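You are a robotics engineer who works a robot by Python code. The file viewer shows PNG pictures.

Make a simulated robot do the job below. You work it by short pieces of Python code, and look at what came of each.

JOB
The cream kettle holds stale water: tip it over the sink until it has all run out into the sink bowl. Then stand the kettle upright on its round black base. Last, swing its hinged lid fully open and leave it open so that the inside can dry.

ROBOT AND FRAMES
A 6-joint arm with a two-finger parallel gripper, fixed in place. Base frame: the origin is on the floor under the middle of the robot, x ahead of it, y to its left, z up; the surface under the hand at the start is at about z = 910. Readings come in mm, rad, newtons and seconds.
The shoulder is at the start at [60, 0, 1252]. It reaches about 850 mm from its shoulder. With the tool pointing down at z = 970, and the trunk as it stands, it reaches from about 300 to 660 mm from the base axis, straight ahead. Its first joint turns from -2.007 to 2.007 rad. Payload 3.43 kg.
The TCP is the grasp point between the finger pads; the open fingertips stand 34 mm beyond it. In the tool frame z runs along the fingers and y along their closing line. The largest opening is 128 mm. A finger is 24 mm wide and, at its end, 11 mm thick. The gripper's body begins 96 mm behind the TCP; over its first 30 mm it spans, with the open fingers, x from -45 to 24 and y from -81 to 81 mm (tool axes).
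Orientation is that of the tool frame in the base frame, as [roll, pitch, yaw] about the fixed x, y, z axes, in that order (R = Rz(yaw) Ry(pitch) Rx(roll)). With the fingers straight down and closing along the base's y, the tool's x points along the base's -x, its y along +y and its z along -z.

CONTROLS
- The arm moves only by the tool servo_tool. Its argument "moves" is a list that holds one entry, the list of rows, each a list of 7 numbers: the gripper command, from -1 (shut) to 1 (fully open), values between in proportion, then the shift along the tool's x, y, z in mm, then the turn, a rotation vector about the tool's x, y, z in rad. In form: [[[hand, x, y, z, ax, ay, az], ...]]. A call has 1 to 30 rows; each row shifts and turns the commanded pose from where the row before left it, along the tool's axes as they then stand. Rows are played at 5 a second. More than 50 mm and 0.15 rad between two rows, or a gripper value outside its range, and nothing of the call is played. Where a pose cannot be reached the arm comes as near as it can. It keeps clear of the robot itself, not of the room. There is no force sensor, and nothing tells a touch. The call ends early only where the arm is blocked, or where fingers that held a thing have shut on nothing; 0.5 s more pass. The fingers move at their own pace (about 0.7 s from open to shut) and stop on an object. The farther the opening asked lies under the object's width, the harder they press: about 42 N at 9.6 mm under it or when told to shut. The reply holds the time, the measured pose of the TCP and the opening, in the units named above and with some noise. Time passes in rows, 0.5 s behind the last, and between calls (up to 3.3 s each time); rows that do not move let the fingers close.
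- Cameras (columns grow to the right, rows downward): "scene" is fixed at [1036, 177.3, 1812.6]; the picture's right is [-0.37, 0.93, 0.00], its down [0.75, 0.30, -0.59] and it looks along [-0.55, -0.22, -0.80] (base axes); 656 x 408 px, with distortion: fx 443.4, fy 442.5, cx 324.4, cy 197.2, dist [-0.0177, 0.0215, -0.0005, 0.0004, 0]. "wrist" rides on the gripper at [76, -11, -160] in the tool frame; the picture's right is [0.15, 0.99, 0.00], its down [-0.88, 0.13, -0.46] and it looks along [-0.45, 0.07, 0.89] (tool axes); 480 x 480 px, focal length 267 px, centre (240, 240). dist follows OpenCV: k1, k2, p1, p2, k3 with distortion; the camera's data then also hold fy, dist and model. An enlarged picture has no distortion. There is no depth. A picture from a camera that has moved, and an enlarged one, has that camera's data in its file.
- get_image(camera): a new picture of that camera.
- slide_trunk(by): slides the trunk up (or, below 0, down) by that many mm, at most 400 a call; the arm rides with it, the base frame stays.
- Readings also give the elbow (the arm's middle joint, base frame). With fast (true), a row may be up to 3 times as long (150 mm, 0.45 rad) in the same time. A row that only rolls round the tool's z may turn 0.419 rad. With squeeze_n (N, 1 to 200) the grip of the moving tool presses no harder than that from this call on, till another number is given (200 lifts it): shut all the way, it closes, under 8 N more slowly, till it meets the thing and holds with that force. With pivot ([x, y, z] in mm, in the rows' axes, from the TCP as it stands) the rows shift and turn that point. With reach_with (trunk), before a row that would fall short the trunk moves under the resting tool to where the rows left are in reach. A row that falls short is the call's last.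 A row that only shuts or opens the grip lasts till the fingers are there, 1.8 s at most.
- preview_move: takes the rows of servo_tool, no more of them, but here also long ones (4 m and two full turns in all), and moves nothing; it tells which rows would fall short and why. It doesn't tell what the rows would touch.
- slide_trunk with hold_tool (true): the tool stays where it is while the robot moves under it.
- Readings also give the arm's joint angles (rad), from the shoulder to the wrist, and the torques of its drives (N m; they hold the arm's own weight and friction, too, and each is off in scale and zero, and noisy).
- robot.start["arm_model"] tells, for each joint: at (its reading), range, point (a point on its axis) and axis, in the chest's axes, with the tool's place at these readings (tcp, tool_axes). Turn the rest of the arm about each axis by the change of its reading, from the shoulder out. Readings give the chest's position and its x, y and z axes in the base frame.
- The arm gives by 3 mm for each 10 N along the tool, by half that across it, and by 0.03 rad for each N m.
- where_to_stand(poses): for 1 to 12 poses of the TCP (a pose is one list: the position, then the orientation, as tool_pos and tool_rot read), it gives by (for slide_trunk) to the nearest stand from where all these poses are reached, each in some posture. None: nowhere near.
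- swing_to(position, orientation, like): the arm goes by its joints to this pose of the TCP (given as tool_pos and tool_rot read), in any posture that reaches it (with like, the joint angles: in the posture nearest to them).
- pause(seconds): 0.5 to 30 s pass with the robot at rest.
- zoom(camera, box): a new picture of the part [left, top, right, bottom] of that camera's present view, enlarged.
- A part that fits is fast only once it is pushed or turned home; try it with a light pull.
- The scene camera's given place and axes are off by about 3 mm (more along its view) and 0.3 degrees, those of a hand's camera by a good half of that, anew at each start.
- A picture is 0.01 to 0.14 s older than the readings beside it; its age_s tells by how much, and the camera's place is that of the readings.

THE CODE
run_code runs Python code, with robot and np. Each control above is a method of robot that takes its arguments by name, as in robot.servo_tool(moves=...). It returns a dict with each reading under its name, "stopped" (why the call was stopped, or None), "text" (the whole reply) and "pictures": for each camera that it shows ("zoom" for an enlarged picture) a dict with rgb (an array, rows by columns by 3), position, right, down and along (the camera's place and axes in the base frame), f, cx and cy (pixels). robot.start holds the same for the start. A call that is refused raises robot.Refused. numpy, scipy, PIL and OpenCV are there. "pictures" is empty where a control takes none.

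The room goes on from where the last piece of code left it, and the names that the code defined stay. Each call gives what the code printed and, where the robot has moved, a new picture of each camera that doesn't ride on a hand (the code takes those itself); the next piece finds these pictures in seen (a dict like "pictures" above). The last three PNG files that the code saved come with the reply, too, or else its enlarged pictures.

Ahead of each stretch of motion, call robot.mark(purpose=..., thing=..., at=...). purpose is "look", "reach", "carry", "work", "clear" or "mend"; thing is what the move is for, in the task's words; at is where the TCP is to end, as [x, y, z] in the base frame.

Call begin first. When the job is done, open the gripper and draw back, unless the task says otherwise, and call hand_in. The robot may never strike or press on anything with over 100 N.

Request:
begin()

```text
The code runs in /workdir/runs/start0.
time: 0.0
tool_pos: [348.8, 135.1, 1342.8]
tool_rot: [3.14, -0.002, -3.141]
gripper_width: 127.8
joint angles: [-0.436, -0.058, 0.0, 1.599, 0.0, 1.6, 0.436]
joint torques: [0.02, -8.02, 0.41, -8.23, -0.02, 0.05, 0.0]
elbow: [74.5, 6.9, 1549.6]
trunk travel left (down, up): [-932.0, 58.0]
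chest position: [-0.3, -0.5, 1253.0]
chest axes: [[1.0, 0.0, 0.0], [0.0, 1.0, 0.0], [0.0, 0.0, 1.0]]
at 0 s; pictures: scene
```

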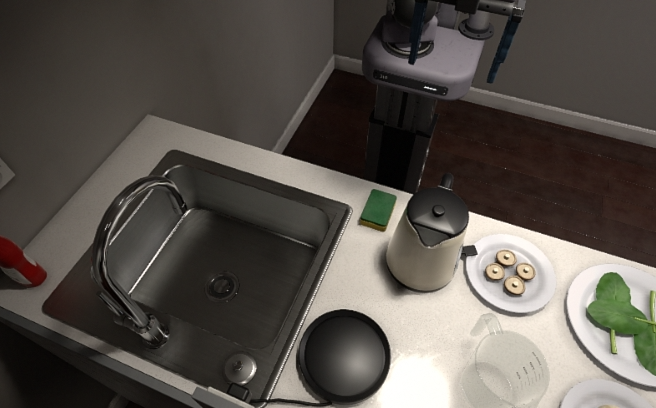

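```python
from PIL import Image
import json
print(robot.start.keys())
print(robot.start['arm_model'])
print(robot.start['text'])
def save(p,name,scale=1):
    im=Image.fromarray(p['rgb'])
    if scale!=1: im=im.resize((int(im.width*scale),int(im.height*scale)),Image.LANCZOS)
    im.save(name)
r=robot.zoom(camera='scene',box=[370,160,510,300]); z1=r['pictures']['zoom']; save(z1,'z1.png')
print({k:v for k,v in z1.items() if k!='rgb'}, z1['rgb'].shape)
r=robot.get_image(camera='wrist'); w0=r['pictures']['wrist']; save(w0,'w0.png',2)
print({k:v for k,v in w0.items() if k!='rgb'})
r=robot.get_image(camera='scene'); s0=r['pictures']['scene']; save(s0,'s0.png',2)
print({k:v for k,v in s0.items() if k!='rgb'})
```

```text
dict_keys(['stopped', 'text', 'time', 'tool_pos', 'tool_rot', 'gripper_width', 'joint angles', 'joint torques', 'elbow', 'trunk travel left (down, up)', 'chest position', 'chest axes', 'pictures', 'arm_model'])
{'at': [-0.43598, -0.05829, 0.0, 1.59872, 0.0, 1.60117, 0.43616], 'range': [[-1.95477, 1.95477], [-0.31416, 2.70526], [0.0, 0.0], [0.03491, 2.56563], [-2.86234, 2.86234], [-2.00713, 2.00713], [-3.00197, 3.00197]], 'point': [[60.0, 0.0, -100.0], [60.0, 0.0, 0.0], [55.3, -2.2, 88.9], [76.0, 7.4, 298.5], [162.9, 47.9, 336.4], [349.5, 134.9, 342.7], [349.5, 134.9, 272.7]], 'axis': [[0.0, 0.0, -1.0], [-0.4224, 0.9064, 0.0], [0.0, 0.0, 0.0], [-0.4224, 0.9064, 0.0], [0.906, 0.4222, 0.0303], [-0.4224, 0.9064, 0.0], [0.0, 0.0, -1.0]], 'slides': [False, False, False, False, False, False, False], 'tcp': [349.6, 134.9, 91.7], 'tool_axes': [[-1.0, 0.0001, 0.0], [0.0001, 1.0, 0.0], [0.0, 0.0, -1.0]]}
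time: 0.0
tool_pos: [348.8, 135.1, 1342.8]
tool_rot: [3.14, -0.002, -3.141]
gripper_width: 127.8
joint angles: [-0.436, -0.058, 0.0, 1.599, 0.0, 1.6, 0.436]
joint torques: [0.02, -8.02, 0.41, -8.23, -0.02, 0.05, 0.0]
elbow: [74.5, 6.9, 1549.6]
trunk travel left (down, up): [-932.0, 58.0]
chest position: [-0.3, -0.5, 1253.0]
chest axes: [[1.0, 0.0, 0.0], [0.0, 1.0, 0.0], [0.0, 0.0, 1.0]]
{'position': array([1036. ,  177.3, 1812.6]), 'right': array([-0.3739,  0.9275,  0.    ]), 'down': array([ 0.7461,  0.3008, -0.5941]), 'along': array([-0.551 , -0.2221, -0.8044]), 'f': 1297.4, 'cx': -11.0, 'cy': 109.0, 'age_s': 0.051} (412, 656, 3)
{'position': array([ 274.1,  122.9, 1503.3]), 'right': array([-0.1459,  0.9893,  0.0011]), 'down': array([0.8797, 0.1293, 0.4574]), 'along': array([ 0.4524,  0.0676, -0.8892]), 'f': 267.4, 'cx': 240.0, 'cy': 240.0, 'age_s': 0.02}
{'position': array([1036. ,  177.3, 1812.6]), 'right': array([-0.3739,  0.9275,  0.    ]), 'down': array([ 0.7461,  0.3008, -0.5941]), 'along': array([-0.551 , -0.2221, -0.8044]), 'f': 443.4, 'cx': 324.4, 'cy': 197.2, 'fy': 442.5, 'dist': array([-0.0177,  0.0215, -0.0005,  0.0004,  0.    ]), 'model': 'radial', 'age_s': 0.051}
at 0 s; pictures: z1.png, w0.png, s0.png
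```

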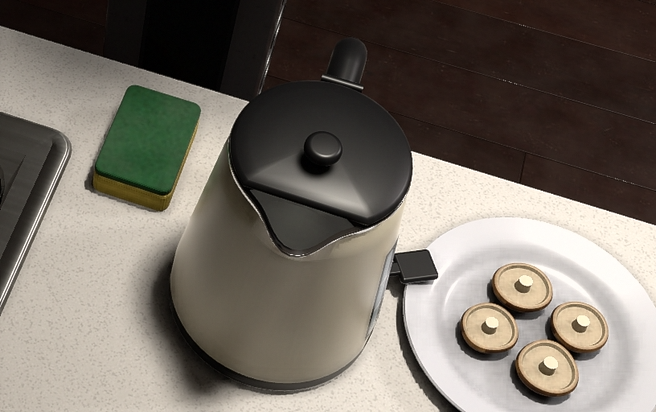

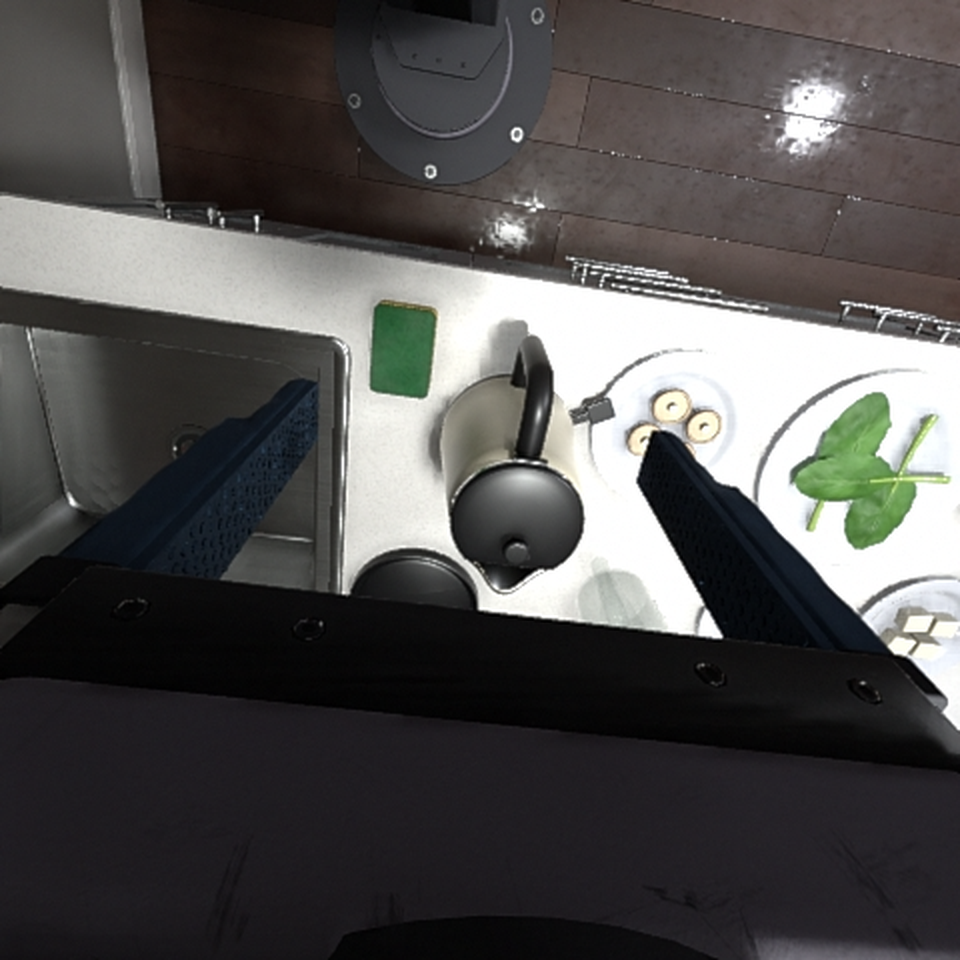

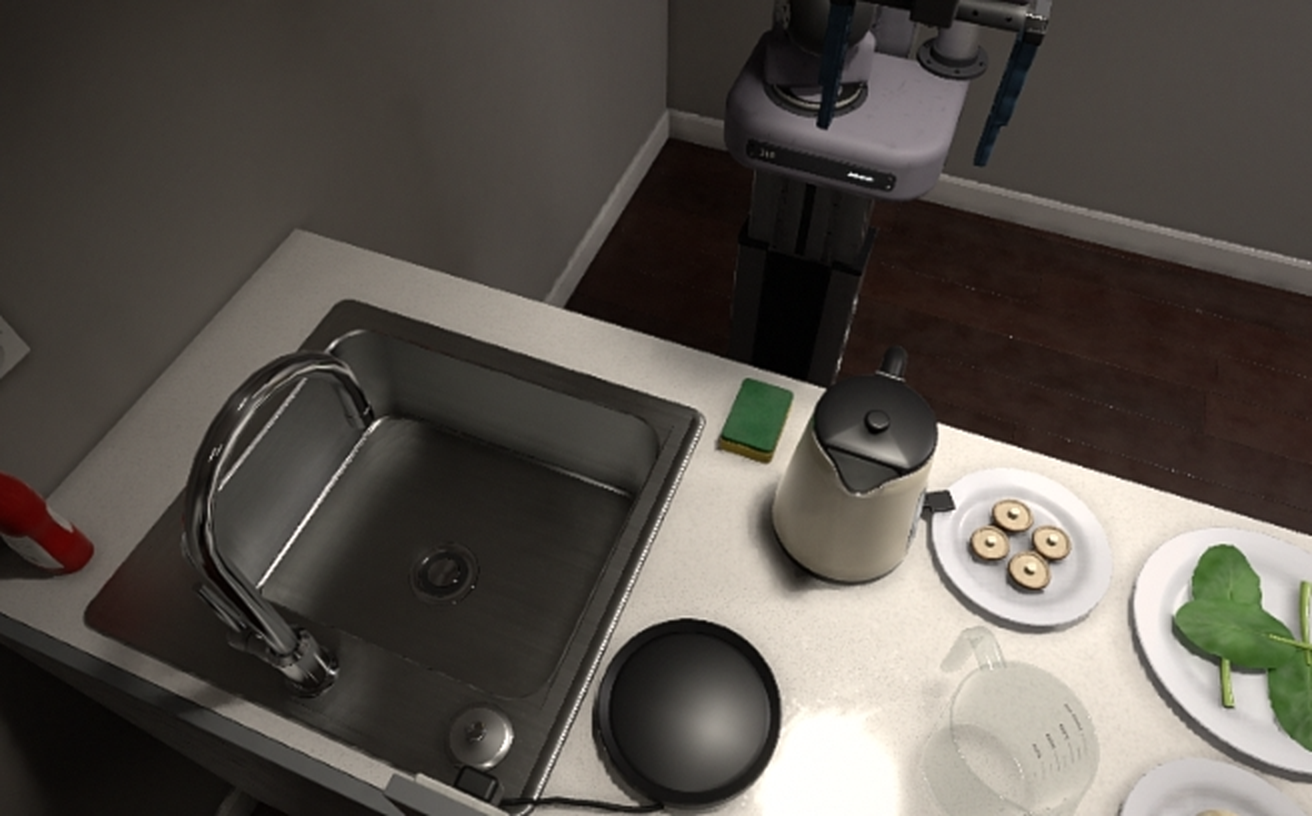

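```python
r=robot.zoom(camera='wrist',box=[195,150,345,300]); zw=r['pictures']['zoom']; save(zw,'zw.png',2)
print({k:v for k,v in zw.items() if k!='rgb'}, zw['rgb'].shape)
r=robot.zoom(camera='scene',box=[380,165,500,255]); z2=r['pictures']['zoom']; save(z2,'z2.png',2)
print({k:v for k,v in z2.items() if k!='rgb'}, z2['rgb'].shape)
r=robot.zoom(camera='scene',box=[270,300,420,408]); z3=r['pictures']['zoom']; save(z3,'z3.png',2)
print({k:v for k,v in z3.items() if k!='rgb'}, z3['rgb'].shape)
```

```text
{'position': array([ 274.1,  122.9, 1503.3]), 'right': array([-0.1459,  0.9893,  0.0011]), 'down': array([0.8797, 0.1293, 0.4574]), 'along': array([ 0.4524,  0.0676, -0.8892]), 'f': 855.5, 'cx': 144.0, 'cy': 288.0, 'age_s': 0.02} (480, 480, 3)
{'position': array([1036. ,  177.3, 1812.6]), 'right': array([-0.3739,  0.9275,  0.    ]), 'down': array([ 0.7461,  0.3008, -0.5941]), 'along': array([-0.551 , -0.2221, -0.8044]), 'f': 2020.7, 'cx': -199.8, 'cy': 146.9, 'age_s': 0.051} (412, 656, 3)
{'position': array([1036. ,  177.3, 1812.6]), 'right': array([-0.3739,  0.9275,  0.    ]), 'down': array([ 0.7461,  0.3008, -0.5941]), 'along': array([-0.551 , -0.2221, -0.8044]), 'f': 1675.5, 'cx': 250.0, 'cy': -389.8, 'age_s': 0.051} (412, 656, 3)
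at 0 s; pictures: zw.png, z2.png, z3.png
```

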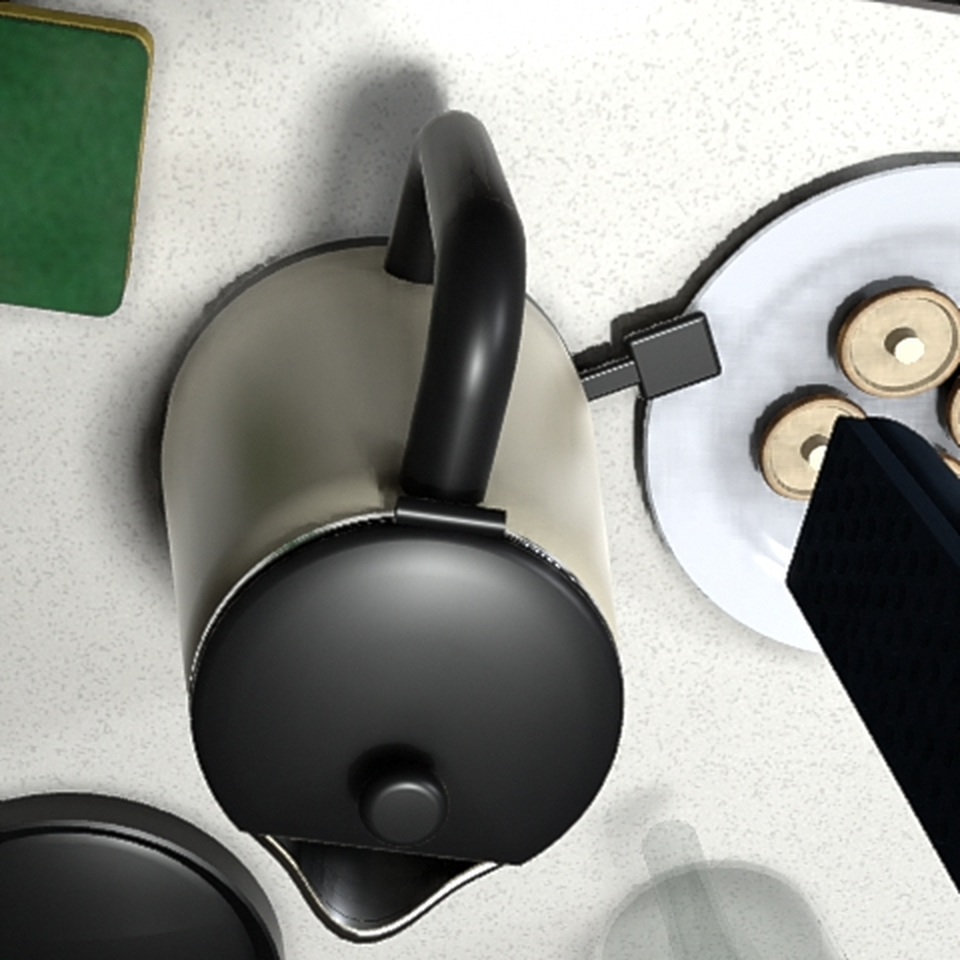

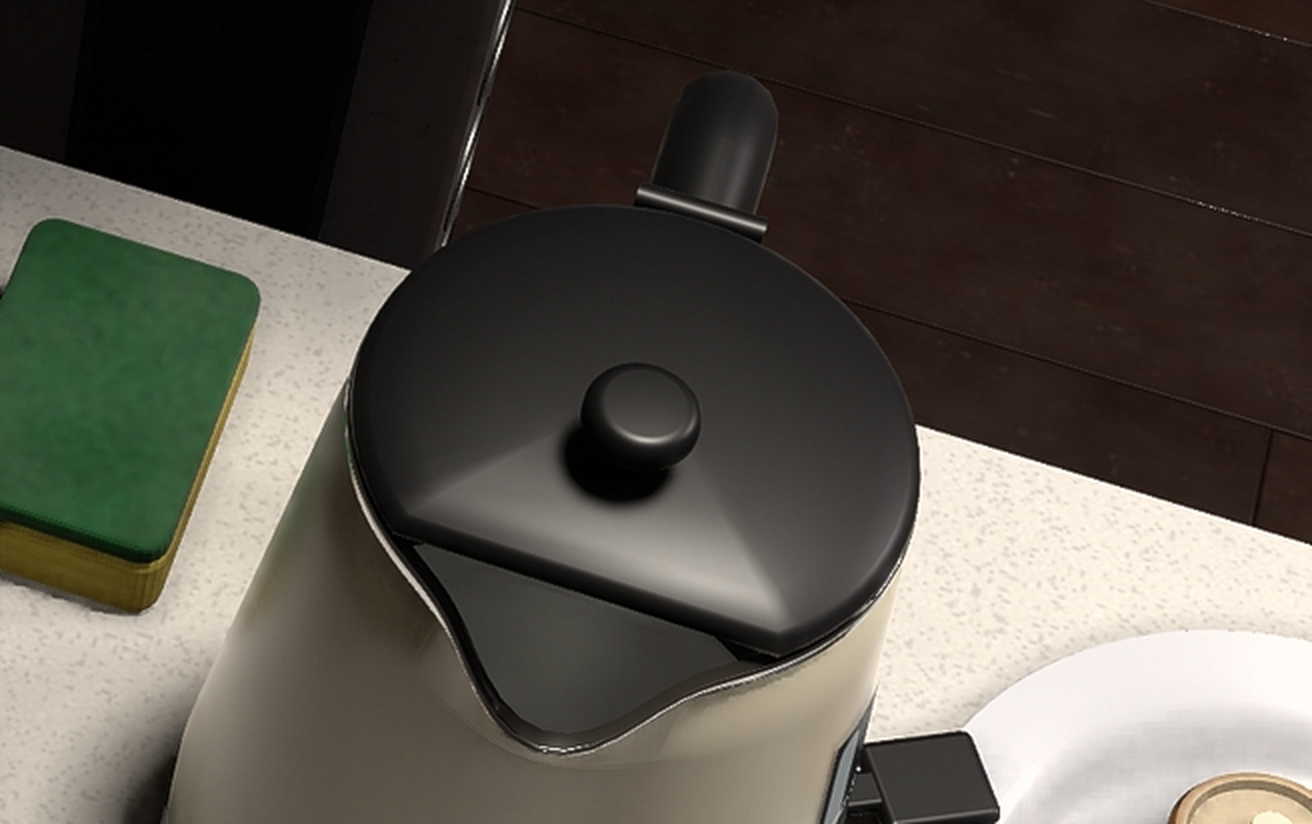

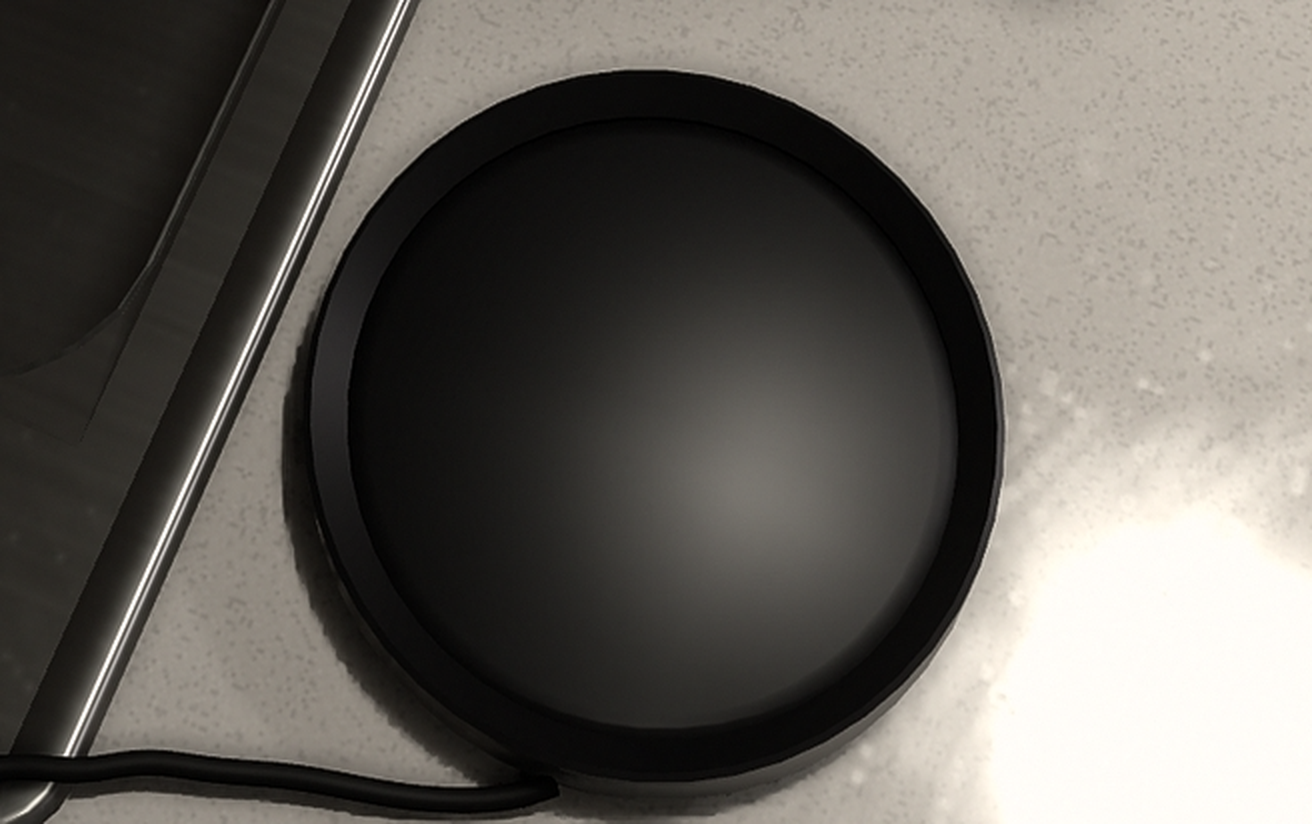

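```python
import cv2
from scipy.spatial.transform import Rotation as Rot
from scipy.optimize import least_squares
np.set_printoptions(precision=1,suppress=True)
def ray(p,u,v,s=1):
    u=u/s; v=v/s
    if 'dist' in p:
        K=np.array([[p['f'],0,p['cx']],[0,p['fy'],p['cy']],[0,0,1]])
        x,y=cv2.undistortPoints(np.array([[[u,v]]],float),K,np.array(p['dist']))[0,0]
    else:
        x=(u-p['cx'])/p['f']; y=(v-p['cy'])/p['f']
    d=np.array(p['along'])+x*np.array(p['right'])+y*np.array(p['down'])
    return np.array(p['position'],float), d/np.linalg.norm(d)
def onz(p,u,v,z,s=1):
    o,d=ray(p,u,v,s); return o+d*(z-o[2])/d[2]
def tri(*rs):
    A=np.zeros((3,3));b=np.zeros(3)
    for o,d in rs:
        M=np.eye(3)-np.outer(d,d);A+=M;b+=M@o
    x=np.linalg.solve(A,b)
    return x,[round(float(np.linalg.norm(np.cross(x-o,d))),1) for o,d in rs]
def proj(p,X,s=1):
    X=np.atleast_2d(X)-np.array(p['position'])
    z=X@np.array(p['along']);x=X@np.array(p['right'])/z;y=X@np.array(p['down'])/z
    if 'dist' in p:
        k1,k2,p1,p2,k3=p['dist'];r2=x*x+y*y;k=1+k1*r2+k2*r2*r2
        x,y=x*k+2*p1*x*y+p2*(r2+2*x*x),y*k+p1*(r2+2*y*y)+2*p2*x*y
    return np.c_[(x*p['f']+p['cx'])*s,(y*p.get('fy',p['f'])+p['cy'])*s]
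M={'knobtop':((640,402),(403,811)),'hingeR':((639,195),(397,509)),'hingeL':((766,229),(505,521)),'spout':((553,752),(362,938)),
'lidcR':((395,535),(243,831)),'lidcL':((780,655),(520,864)),'sw1':((966,732),(703,313)),'sw2':((866,744),(630,343)),'sw3':((1000,812),(720,370))}
for k,(a,b) in M.items():
    print(k,*tri(ray(z2,*a,2),ray(zw,*b,2)))
print('sponge',*tri(ray(z2,158,560,2),ray(zw,116,313,2)))
print('mush',*tri(ray(z1,524,281),ray(zw,909,350,2)))
print('sinkcorner',*tri(ray(s0,701,414,2),ray(w0,346,342,2)))
for k,uv in {'counter corner':(298,230),'edge':(1300,534),'sink o1':(343,298),'sink o2':(706,412),'sink o3':(82,622),'sink i1':(355,325),'sink i2':(668,422),'sink i3':(540,700),'sink i4':(190,560),'tapbase':(313,675),'base':(688,712),'plug':(480,738),'plate':(1021,546),'cup':(1000,780)}.items():
    print(k,onz(s0,*uv,910,2))
for k,uv in {'edge':(0,195),'edge2':(900,336),'sinkc':(352,338),'sinkr':(341,590)}.items():
    print(k,onz(w0,*uv,910,2))
```

```text
knobtop [ 522.1  193.6 1139.5] [3.8, 3.8]
hingeR [ 448.9  181.  1114.7] [4.2, 4.2]
hingeL [ 448.2  208.6 1114.8] [4.4, 4.4]
spout [ 589.   196.8 1108.5] [5.3, 5.3]
lidcR [ 553.1  155.5 1112.9] [3.7, 3.7]
lidcL [ 553.   234.6 1113.2] [4.3, 4.3]
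sw1 [439.  296.8 940.6] [5.0, 5.0]
sw2 [452.7 274.1 942.4] [5.0, 5.0]
sw3 [458.4 308.4 940.3] [5.3, 5.3]
sponge [466.9  96.8 945.2] [4.0, 4.0]
mush [440.9 369.8 942.8] [4.7, 4.7]
sinkcorner [426.4  -0.1 917.3] [1.2, 1.2]
counter corner [ 331.4 -663.2  910. ]
edge [324.8 687.9 910. ]
sink o1 [ 421.9 -525.   910. ]
sink o2 [416.4   4.5 910. ]
sink o3 [ 924.8 -519.8  910. ]
sink i1 [ 457.8 -482.2  910. ]
sink i2 [448.3 -34.  910. ]
sink i3 [815.6 -30.1 910. ]
sink i4 [ 822.7 -460.6  910. ]
tapbase [ 880.3 -257.8  910. ]
base [770.8 112.7 910. ]
plug [871.4 -68.5 910. ]
plate [458.4 396.2 910. ]
cup [719.5 413.1 910. ]
edge [ 334.  -342.4  910. ]
edge2 [333.3 597.8 910. ]
sinkc [423.    3.5 910. ]
sinkr [774.8   1.4 910. ]
at 0 s; pictures: none, as the robot has not moved
```

```python
def Z(cam,box,name=None,s=2):
    r=robot.zoom(camera=cam,box=[int(b) for b in box]); p=r['pictures']['zoom']
    if name: save(p,name,s)
    return p
def gam(p,name,s=2,g=0.55):
    a=(255*(p['rgb']/255.)**g).astype(np.uint8); save({'rgb':a},name,s)
zh=Z('wrist',[228,158,308,238]); gam(zh,'zh.png')
zf=Z('scene',[395,0,535,88]); gam(zf,'zf.png')
zt=Z('scene',[60,160,360,360]); gam(zt,'zt.png',g=0.7)
for p in (zh,zf,zt): print({k:v for k,v in p.items() if k!='rgb'})
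r=robot.get_image(camera='wrist'); print(r['text'])
```

```text
{'position': array([ 274.1,  122.9, 1503.3]), 'right': array([-0.1,  1. ,  0. ]), 'down': array([0.9, 0.1, 0.5]), 'along': array([ 0.5,  0.1, -0.9]), 'f': 1604.1, 'cx': 72.0, 'cy': 492.0, 'age_s': 0.02}
{'position': array([1036. ,  177.3, 1812.6]), 'right': array([-0.4,  0.9,  0. ]), 'down': array([ 0.7,  0.3, -0.6]), 'along': array([-0.6, -0.2, -0.8]), 'f': 2060.8, 'cx': -326.9, 'cy': 920.5, 'age_s': 0.051}
{'position': array([1036. ,  177.3, 1812.6]), 'right': array([-0.4,  0.9,  0. ]), 'down': array([ 0.7,  0.3, -0.6]), 'along': array([-0.6, -0.2, -0.8]), 'f': 906.5, 'cx': 562.9, 'cy': 76.3, 'age_s': 0.051}
taken
at 0 s; pictures: zh.png, zf.png, zt.png
```

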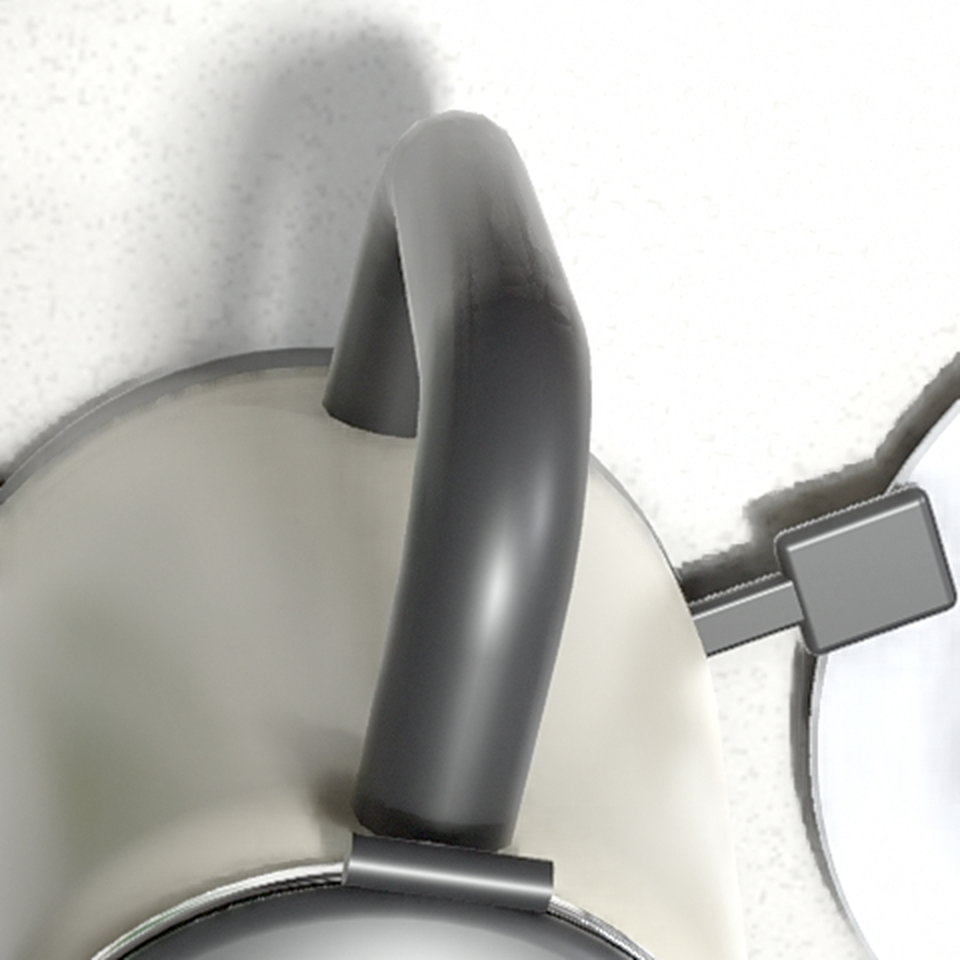

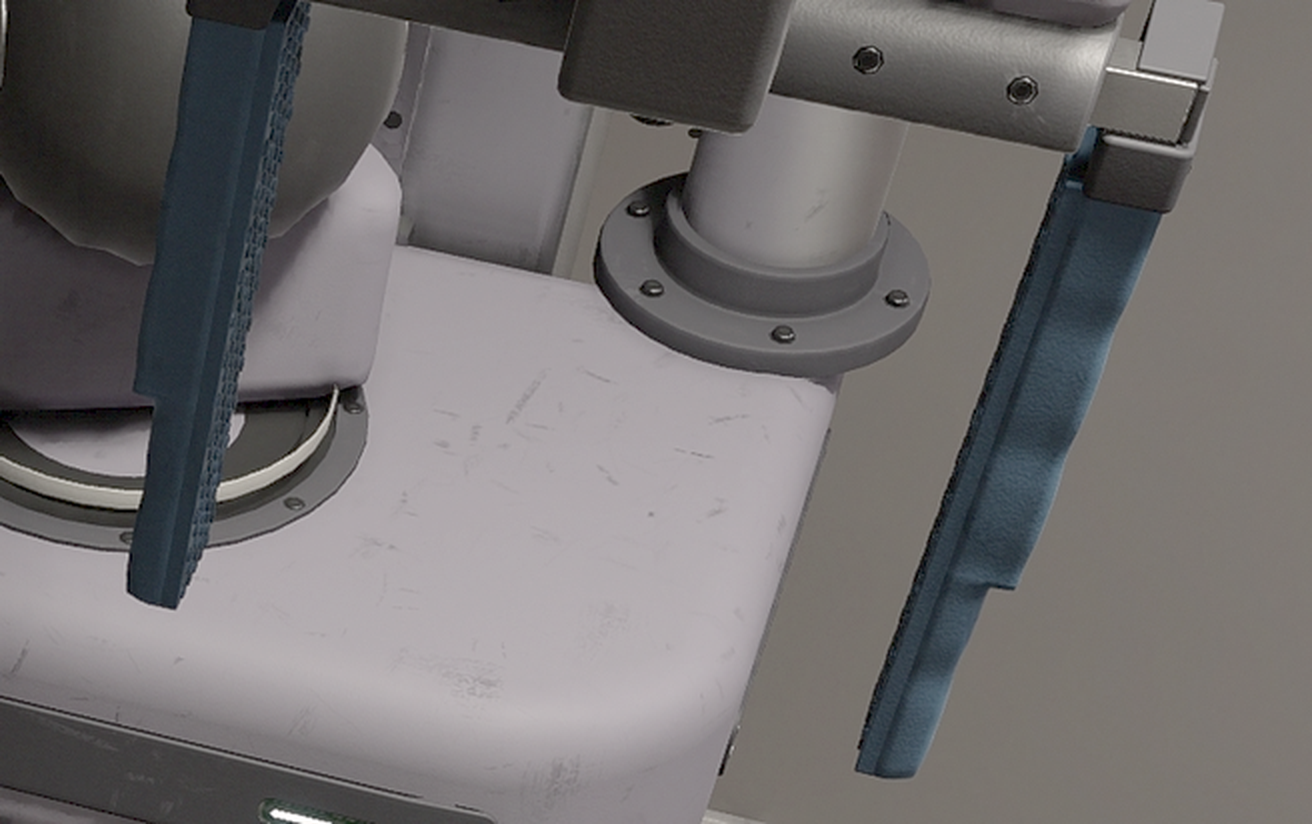

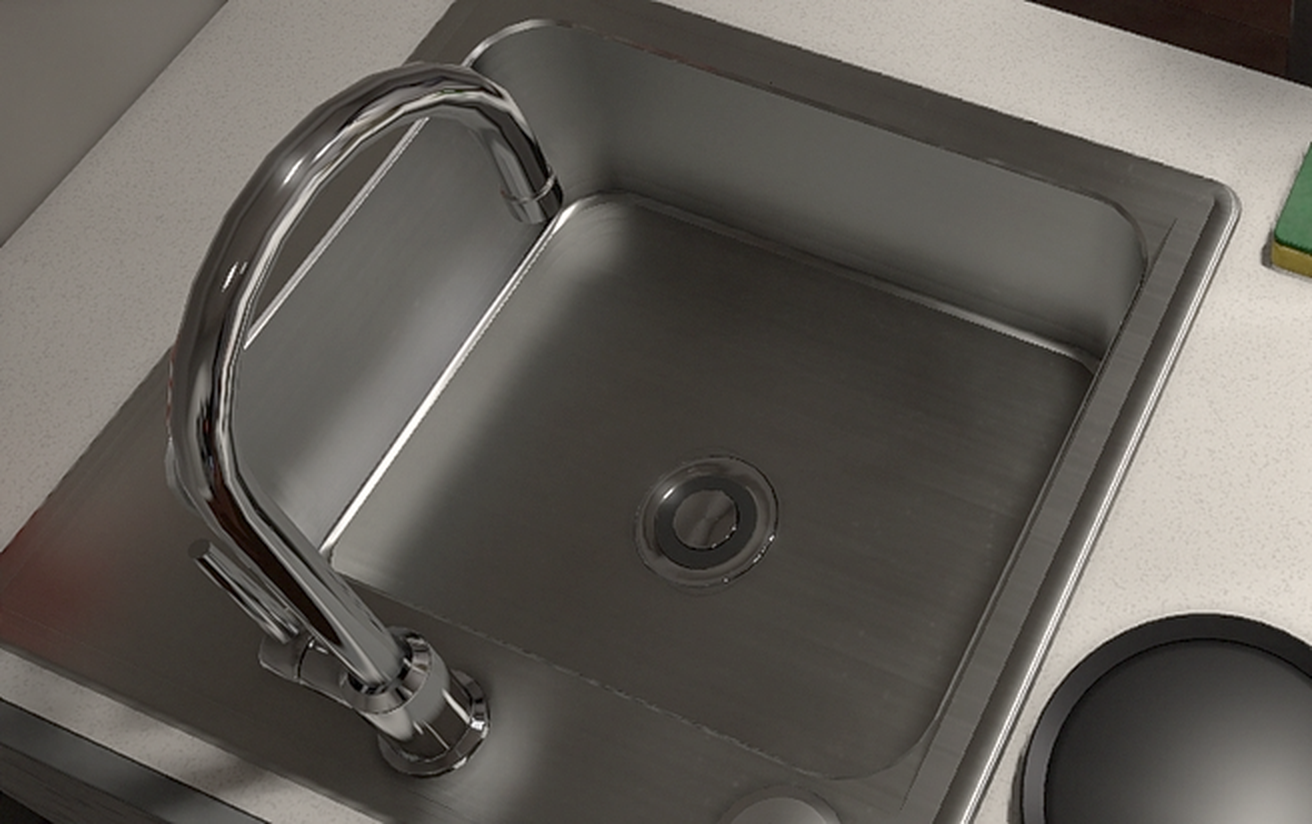

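```python
np.set_printoptions(precision=3,suppress=True)
P0=np.array(robot.start['tool_pos']);R0=Rot.from_euler('xyz',robot.start['tool_rot']).as_matrix()
for y in (-64,64):
  for x in (-12,12):
    X=P0+R0@np.array([x,y,34]); print(x,y,X,proj(zf,X,2),proj(w0,X,2))
def rect(p,x0,x1,y0,y1,z,res=0.25):
    xs=np.arange(x0,x1,res);ys=np.arange(y0,y1,res)
    X,Y=np.meshgrid(xs,ys,indexing='ij')
    uv=proj(p,np.c_[X.ravel(),Y.ravel(),np.full(X.size,z)]).astype(np.float32)-0.5
    return cv2.remap(p['rgb'],uv[:,0].reshape(X.shape),uv[:,1].reshape(X.shape),cv2.INTER_CUBIC)
def hp(a):
    g=a.astype(np.float32).mean(2); g=cv2.GaussianBlur(g,(0,0),2)-cv2.GaussianBlur(g,(0,0),10); return g
matches=[];ims=[]
for (x,y) in [(375,-250),(375,-120),(375,0),(520,50),(600,60),(370,290),(370,480),(600,310)]:
    X=np.array([x,y,910.])
    a=proj(s0,X)[0];b=proj(w0,X)[0]
    pa=Z('scene',[a[0]-55,a[1]-34,a[0]+55,a[1]+34]);pb=Z('wrist',[max(0,b[0]-40),b[1]-40,min(480,max(0,b[0]-40)+80),b[1]+40])
    A=rect(pa,x-38,x+38,y-38,y+38,910);B=rect(pb,x-20,x+20,y-20,y+20,910)
    c=cv2.matchTemplate(hp(A),hp(B),cv2.TM_CCOEFF_NORMED);i,j=np.unravel_index(c.argmax(),c.shape)
    d=np.array([i*.25-18,j*.25-18,0]);print((x,y),d,c.max())
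    matches.append((X,d,c.max()))
save({'rgb':A},'a.png',2)
```

```text
-12 -64 [ 360.77    71.161 1308.674] [[138.763 624.904]] [[315.942 430.129]]
12 -64 [ 336.77    71.147 1308.722] [[171.285 553.79 ]] [[316.33  370.373]]
-12 64 [ 360.694  199.161 1308.878] [[801.682 784.451]] [[634.122 472.882]]
12 64 [ 336.694  199.147 1308.926] [[824.258 708.074]] [[651.307 417.829]]
(375, -250) [-6.5   4.75  0.  ] 0.9687421
(375, -120) [-7.25  5.5   0.  ] 0.959601
(375, 0) [-8.    6.25  0.  ] 0.8579453
(520, 50) [-7.25  7.25  0.  ] 0.9643517
(600, 60) [-6.75  7.5   0.  ] 0.9750293
(370, 290) [-10.     8.75   0.  ] 0.24039228
(370, 480) [-11.25  10.75   0.  ] 0.74431837
(600, 310) [ 1.75 -0.25  0.  ] 0.1193834
at 0 s; pictures: a.png
```

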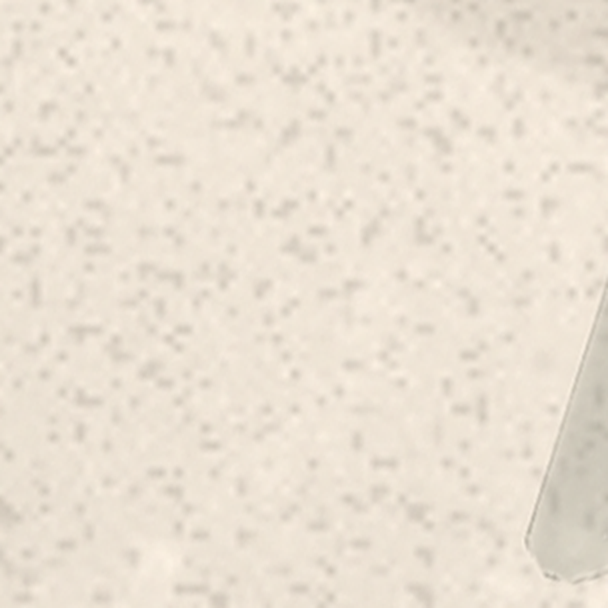

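```python
zfl=Z('wrist',[300,195,400,295]); gam(zfl,'zfl.png',g=0.45)
zfr=Z('wrist',[80,175,180,275]); gam(zfr,'zfr.png',g=0.45)
for y,p in ((-64,zfr),(64,zfl)):
  for x in (-12,12):
    for z in (34,0,-34):
      X=P0+R0@np.array([x,y,z]); print(x,y,z,proj(p,X,2))
print(R0.T@(w0['position']-P0), R0.T@w0['right'],R0.T@w0['down'],R0.T@w0['along'])
```

```text
-12 -64 34 [[748.657 384.661]]
-12 -64 0 [[615.1   568.462]]
-12 -64 -34 [[427.159 827.105]]
12 -64 34 [[750.518  97.883]]
12 -64 0 [[608.612 241.97 ]]
12 -64 -34 [[404.342 449.38 ]]
-12 64 34 [[163.66  397.838]]
-12 64 0 [[282.774 606.487]]
-12 64 -34 [[447.781 895.524]]
12 64 34 [[246.13  133.629]]
12 64 0 [[386.764 309.876]]
12 64 -34 [[585.628 559.101]]
[  75.028  -11.9   -160.369] [0.145 0.989 0.001] [-0.879  0.13  -0.459] [-0.454  0.066  0.888]
at 0 s; pictures: zfl.png, zfr.png
```

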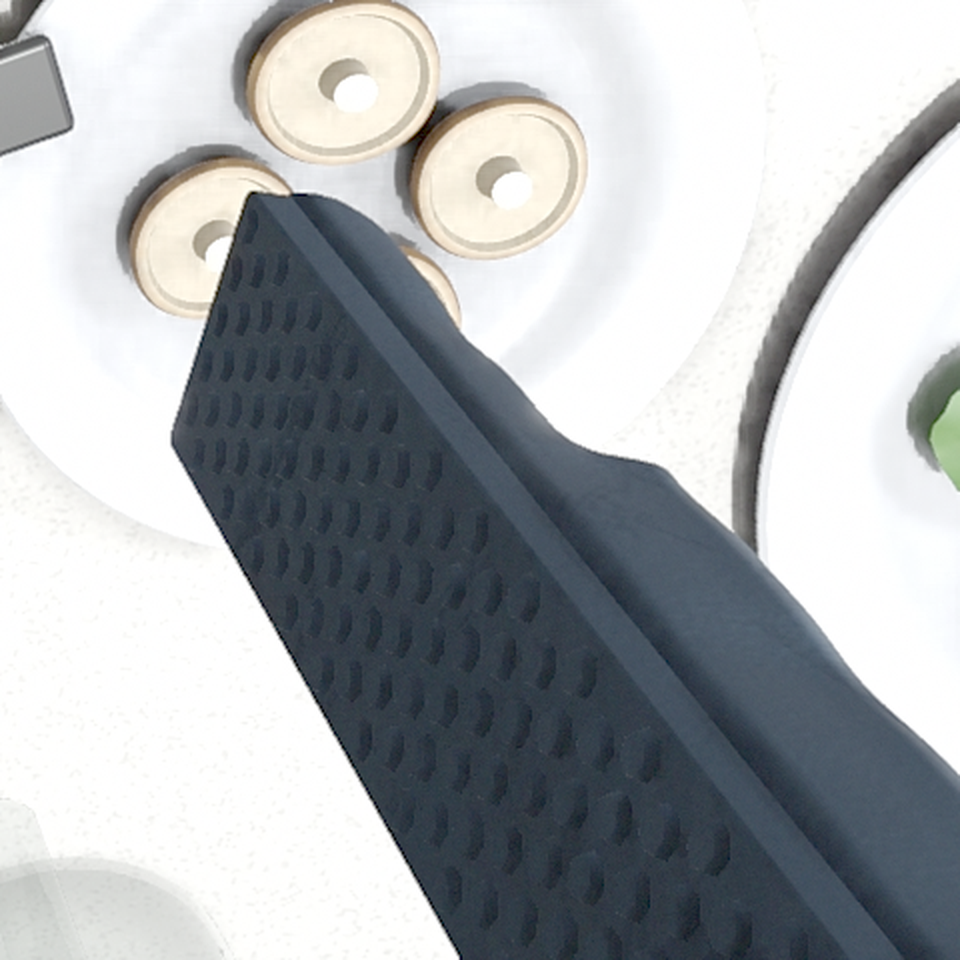

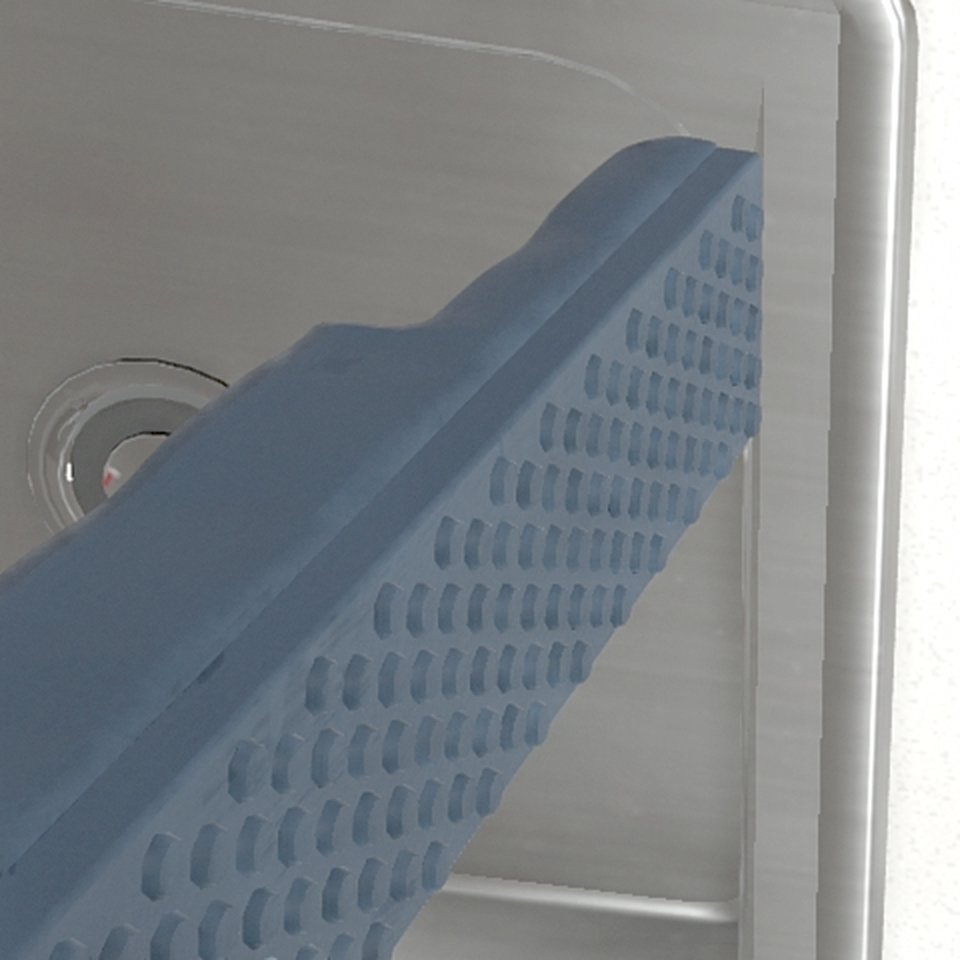

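```python
def cor(p,e):
    # e: shift (cam axes) mm, rotvec (cam axes)
    A=np.c_[p['right'],p['down'],p['along']]
    q=dict(p); q['position']=np.array(p['position'])+A@e[:3]
    B=A@Rot.from_rotvec(e[3:6]).as_matrix(); q['right'],q['down'],q['along']=B.T
    return q
good=[m for m in matches if m[2]>0.2]
Pn=np.array([349.4,135.0,1343.2]);Rn=np.diag([-1.,1,-1])
def res(v):
    es,ew,zc,hw,dt=v[:6],v[6:12],v[12],v[13],v[14:17]
    r=[es[:3]/[3,3,5],es[3:]/0.0052,ew[:3]/[2,2,3],ew[3:]/0.0035,[(zc-910)/2,(hw-12)/.7],dt/[.8,.4,.8]]
    S=cor(s0,es);W=cor(w0,ew)
    for X,d,c in good:
        a=proj(s0,X+d)[0];b=proj(w0,X)[0]
        r.append((onz(S,*a,zc)-onz(W,*b,zc))[:2]/0.25)
    for k,(a,b) in M.items():
        r.append([tri(ray(cor(z2,es),*a,2),ray(cor(zw,ew),*b,2))[0][0]*0+gap(ray(cor(z2,es),*a,2),ray(cor(zw,ew),*b,2))/0.8])
    for (x,y),p,e,uv,sg in [((-1,-64),zf,es,(177,608),4),((-1,64),zf,es,(856,770),4),((1,64),zfl,ew,(250,192),6),((-1,64),zfl,ew,(172,442),6),((1,-64),zfr,ew,(758,152),6),((-1,-64),zfr,ew,(756,432),6)]:
        X=Pn+Rn@(np.array([x*hw,y,34])+dt); r.append((proj(cor(p,e),X,2)[0]-uv)/sg)
    return np.concatenate(r)
def gap(r1,r2):
    n=np.cross(r1[1],r2[1]); return (r1[0]-r2[0])@n/np.linalg.norm(n)
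v0=np.zeros(17);v0[12]=910;v0[13]=12
o=least_squares(res,v0,x_scale=[1]*3+[.002]*3+[1]*3+[.002]*3+[1]*5);print(o.x,o.cost);print(o.fun)
ES,EW=o.x[:6],o.x[6:12]
np.set_printoptions(precision=1,suppress=True)
KP={}
for k,(a,b) in M.items():
    KP[k],e=tri(ray(cor(z2,ES),*a,2),ray(cor(zw,EW),*b,2));print(k,KP[k],e)
print([onz(cor(s0,ES),*uv,o.x[12],2) for uv in [(298,230),(1300,534)]],[onz(cor(w0,EW),*uv,o.x[12],2) for uv in [(0,195),(900,336)]])
```

```text
[ -3.126  -1.143   9.911  -0.001  -0.004   0.003  -0.805  -2.095  -0.709
   0.003   0.     -0.003 910.782  11.755  -0.416   0.115  -0.139] 10.737136551647563
[-1.042 -0.381  1.982 -0.176 -0.822  0.638 -0.403 -1.048 -0.236  0.995
  0.14  -0.747  0.391 -0.35  -0.52   0.288 -0.174 -0.162  0.091  0.183
 -0.094  0.274 -0.439 -0.231  0.027 -0.014 -0.313 -0.025 -0.122 -0.096
  0.236  0.831 -0.405 -0.272 -2.489  0.721  0.5    0.128 -0.378 -0.62
  0.418 -0.197 -0.521 -0.74  -0.261 -0.441 -0.77   0.503  0.566  0.059
  0.282 -0.309]
knobtop [ 521.2  189.1 1134.7] [0.3, 0.3]
hingeR [ 447.8  176.3 1109. ] [0.2, 0.2]
hingeL [ 447.   204.  1109.2] [0.1, 0.1]
spout [ 587.9  192.2 1104.1] [1.0, 1.0]
lidcR [ 552.3  150.9 1108.3] [0.3, 0.3]
lidcL [ 551.7  230.1 1108.5] [0.2, 0.2]
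sw1 [436.7 291.9 933.9] [0.1, 0.1]
sw2 [450.5 269.2 935.7] [0.2, 0.2]
sw3 [456.1 303.5 933.7] [0.2, 0.2]
[array([ 333.6, -667. ,  910.8]), array([332.1, 671.3, 910.8])] [array([ 331.1, -343.5,  910.8]), array([327.9, 594.6, 910.8])]
at 0 s; pictures: none, as the robot has not moved
```

```python
def ony(p,u,v,y,s=2):
    o,d=ray(p,u,v,s); return o+d*(y-o[1])/d[1]
H=cor(zh,EW)
pairs=[((353,800),(518,820)),((378,700),(541,725)),((398,600),(566,620)),((412,500),(585,515)),((419,420),(590,410)),((421,380),(588,345)),((412,320),(568,285)),((404,270),(548,230)),((397,220),(528,180)),((392,170),(508,135)),((324,405),(440,440))]
for a,b in pairs:
    c=(np.array(a)+b)/2;X=ony(H,*c,189.6)
    ang=np.arccos(ray(H,*a,2)[1]@ray(H,*b,2)[1]); print(c,X,'width',round(ang*np.linalg.norm(X-H['position']),1))
print('scene handle top', ony(cor(z2,ES),735,72,189.6))
zk=Z('scene',[372,225,482,300]); gam(zk,'zk.png',g=0.6)
gam(z3,'z3g.png',g=0.45)
zb=Z('wrist',[165,245,250,330]); gam(zb,'zb.png',g=0.6)
```

```text
[435.5 810. ] [ 447.1  189.6 1090. ] width 23.3
[459.5 712.5] [ 430.9  189.6 1093. ] width 22.6
[482. 610.] [ 415.5  189.6 1093.8] width 22.8
[498.5 507.5] [ 402.3  189.6 1089.8] width 23.2
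[504.5 415. ] [ 392.7  189.6 1078.9] width 23.1
[504.5 362.5] [ 388.   189.6 1069.6] width 23.3
[490.  302.5] [ 386.2  189.6 1045.1] width 22.9
[476. 250.] [ 384.8  189.6 1020.3] width 22.3
[462.5 200. ] [383.4 189.6 994.2] width 21.4
[450.  152.5] [381.9 189.6 967.4] width 19.8
[382.  422.5] [435.5 189.6 944.7] width 21.7
scene handle top [ 355.7  189.6 1053.2]
at 0 s; pictures: zk.png, z3g.png, zb.png
```

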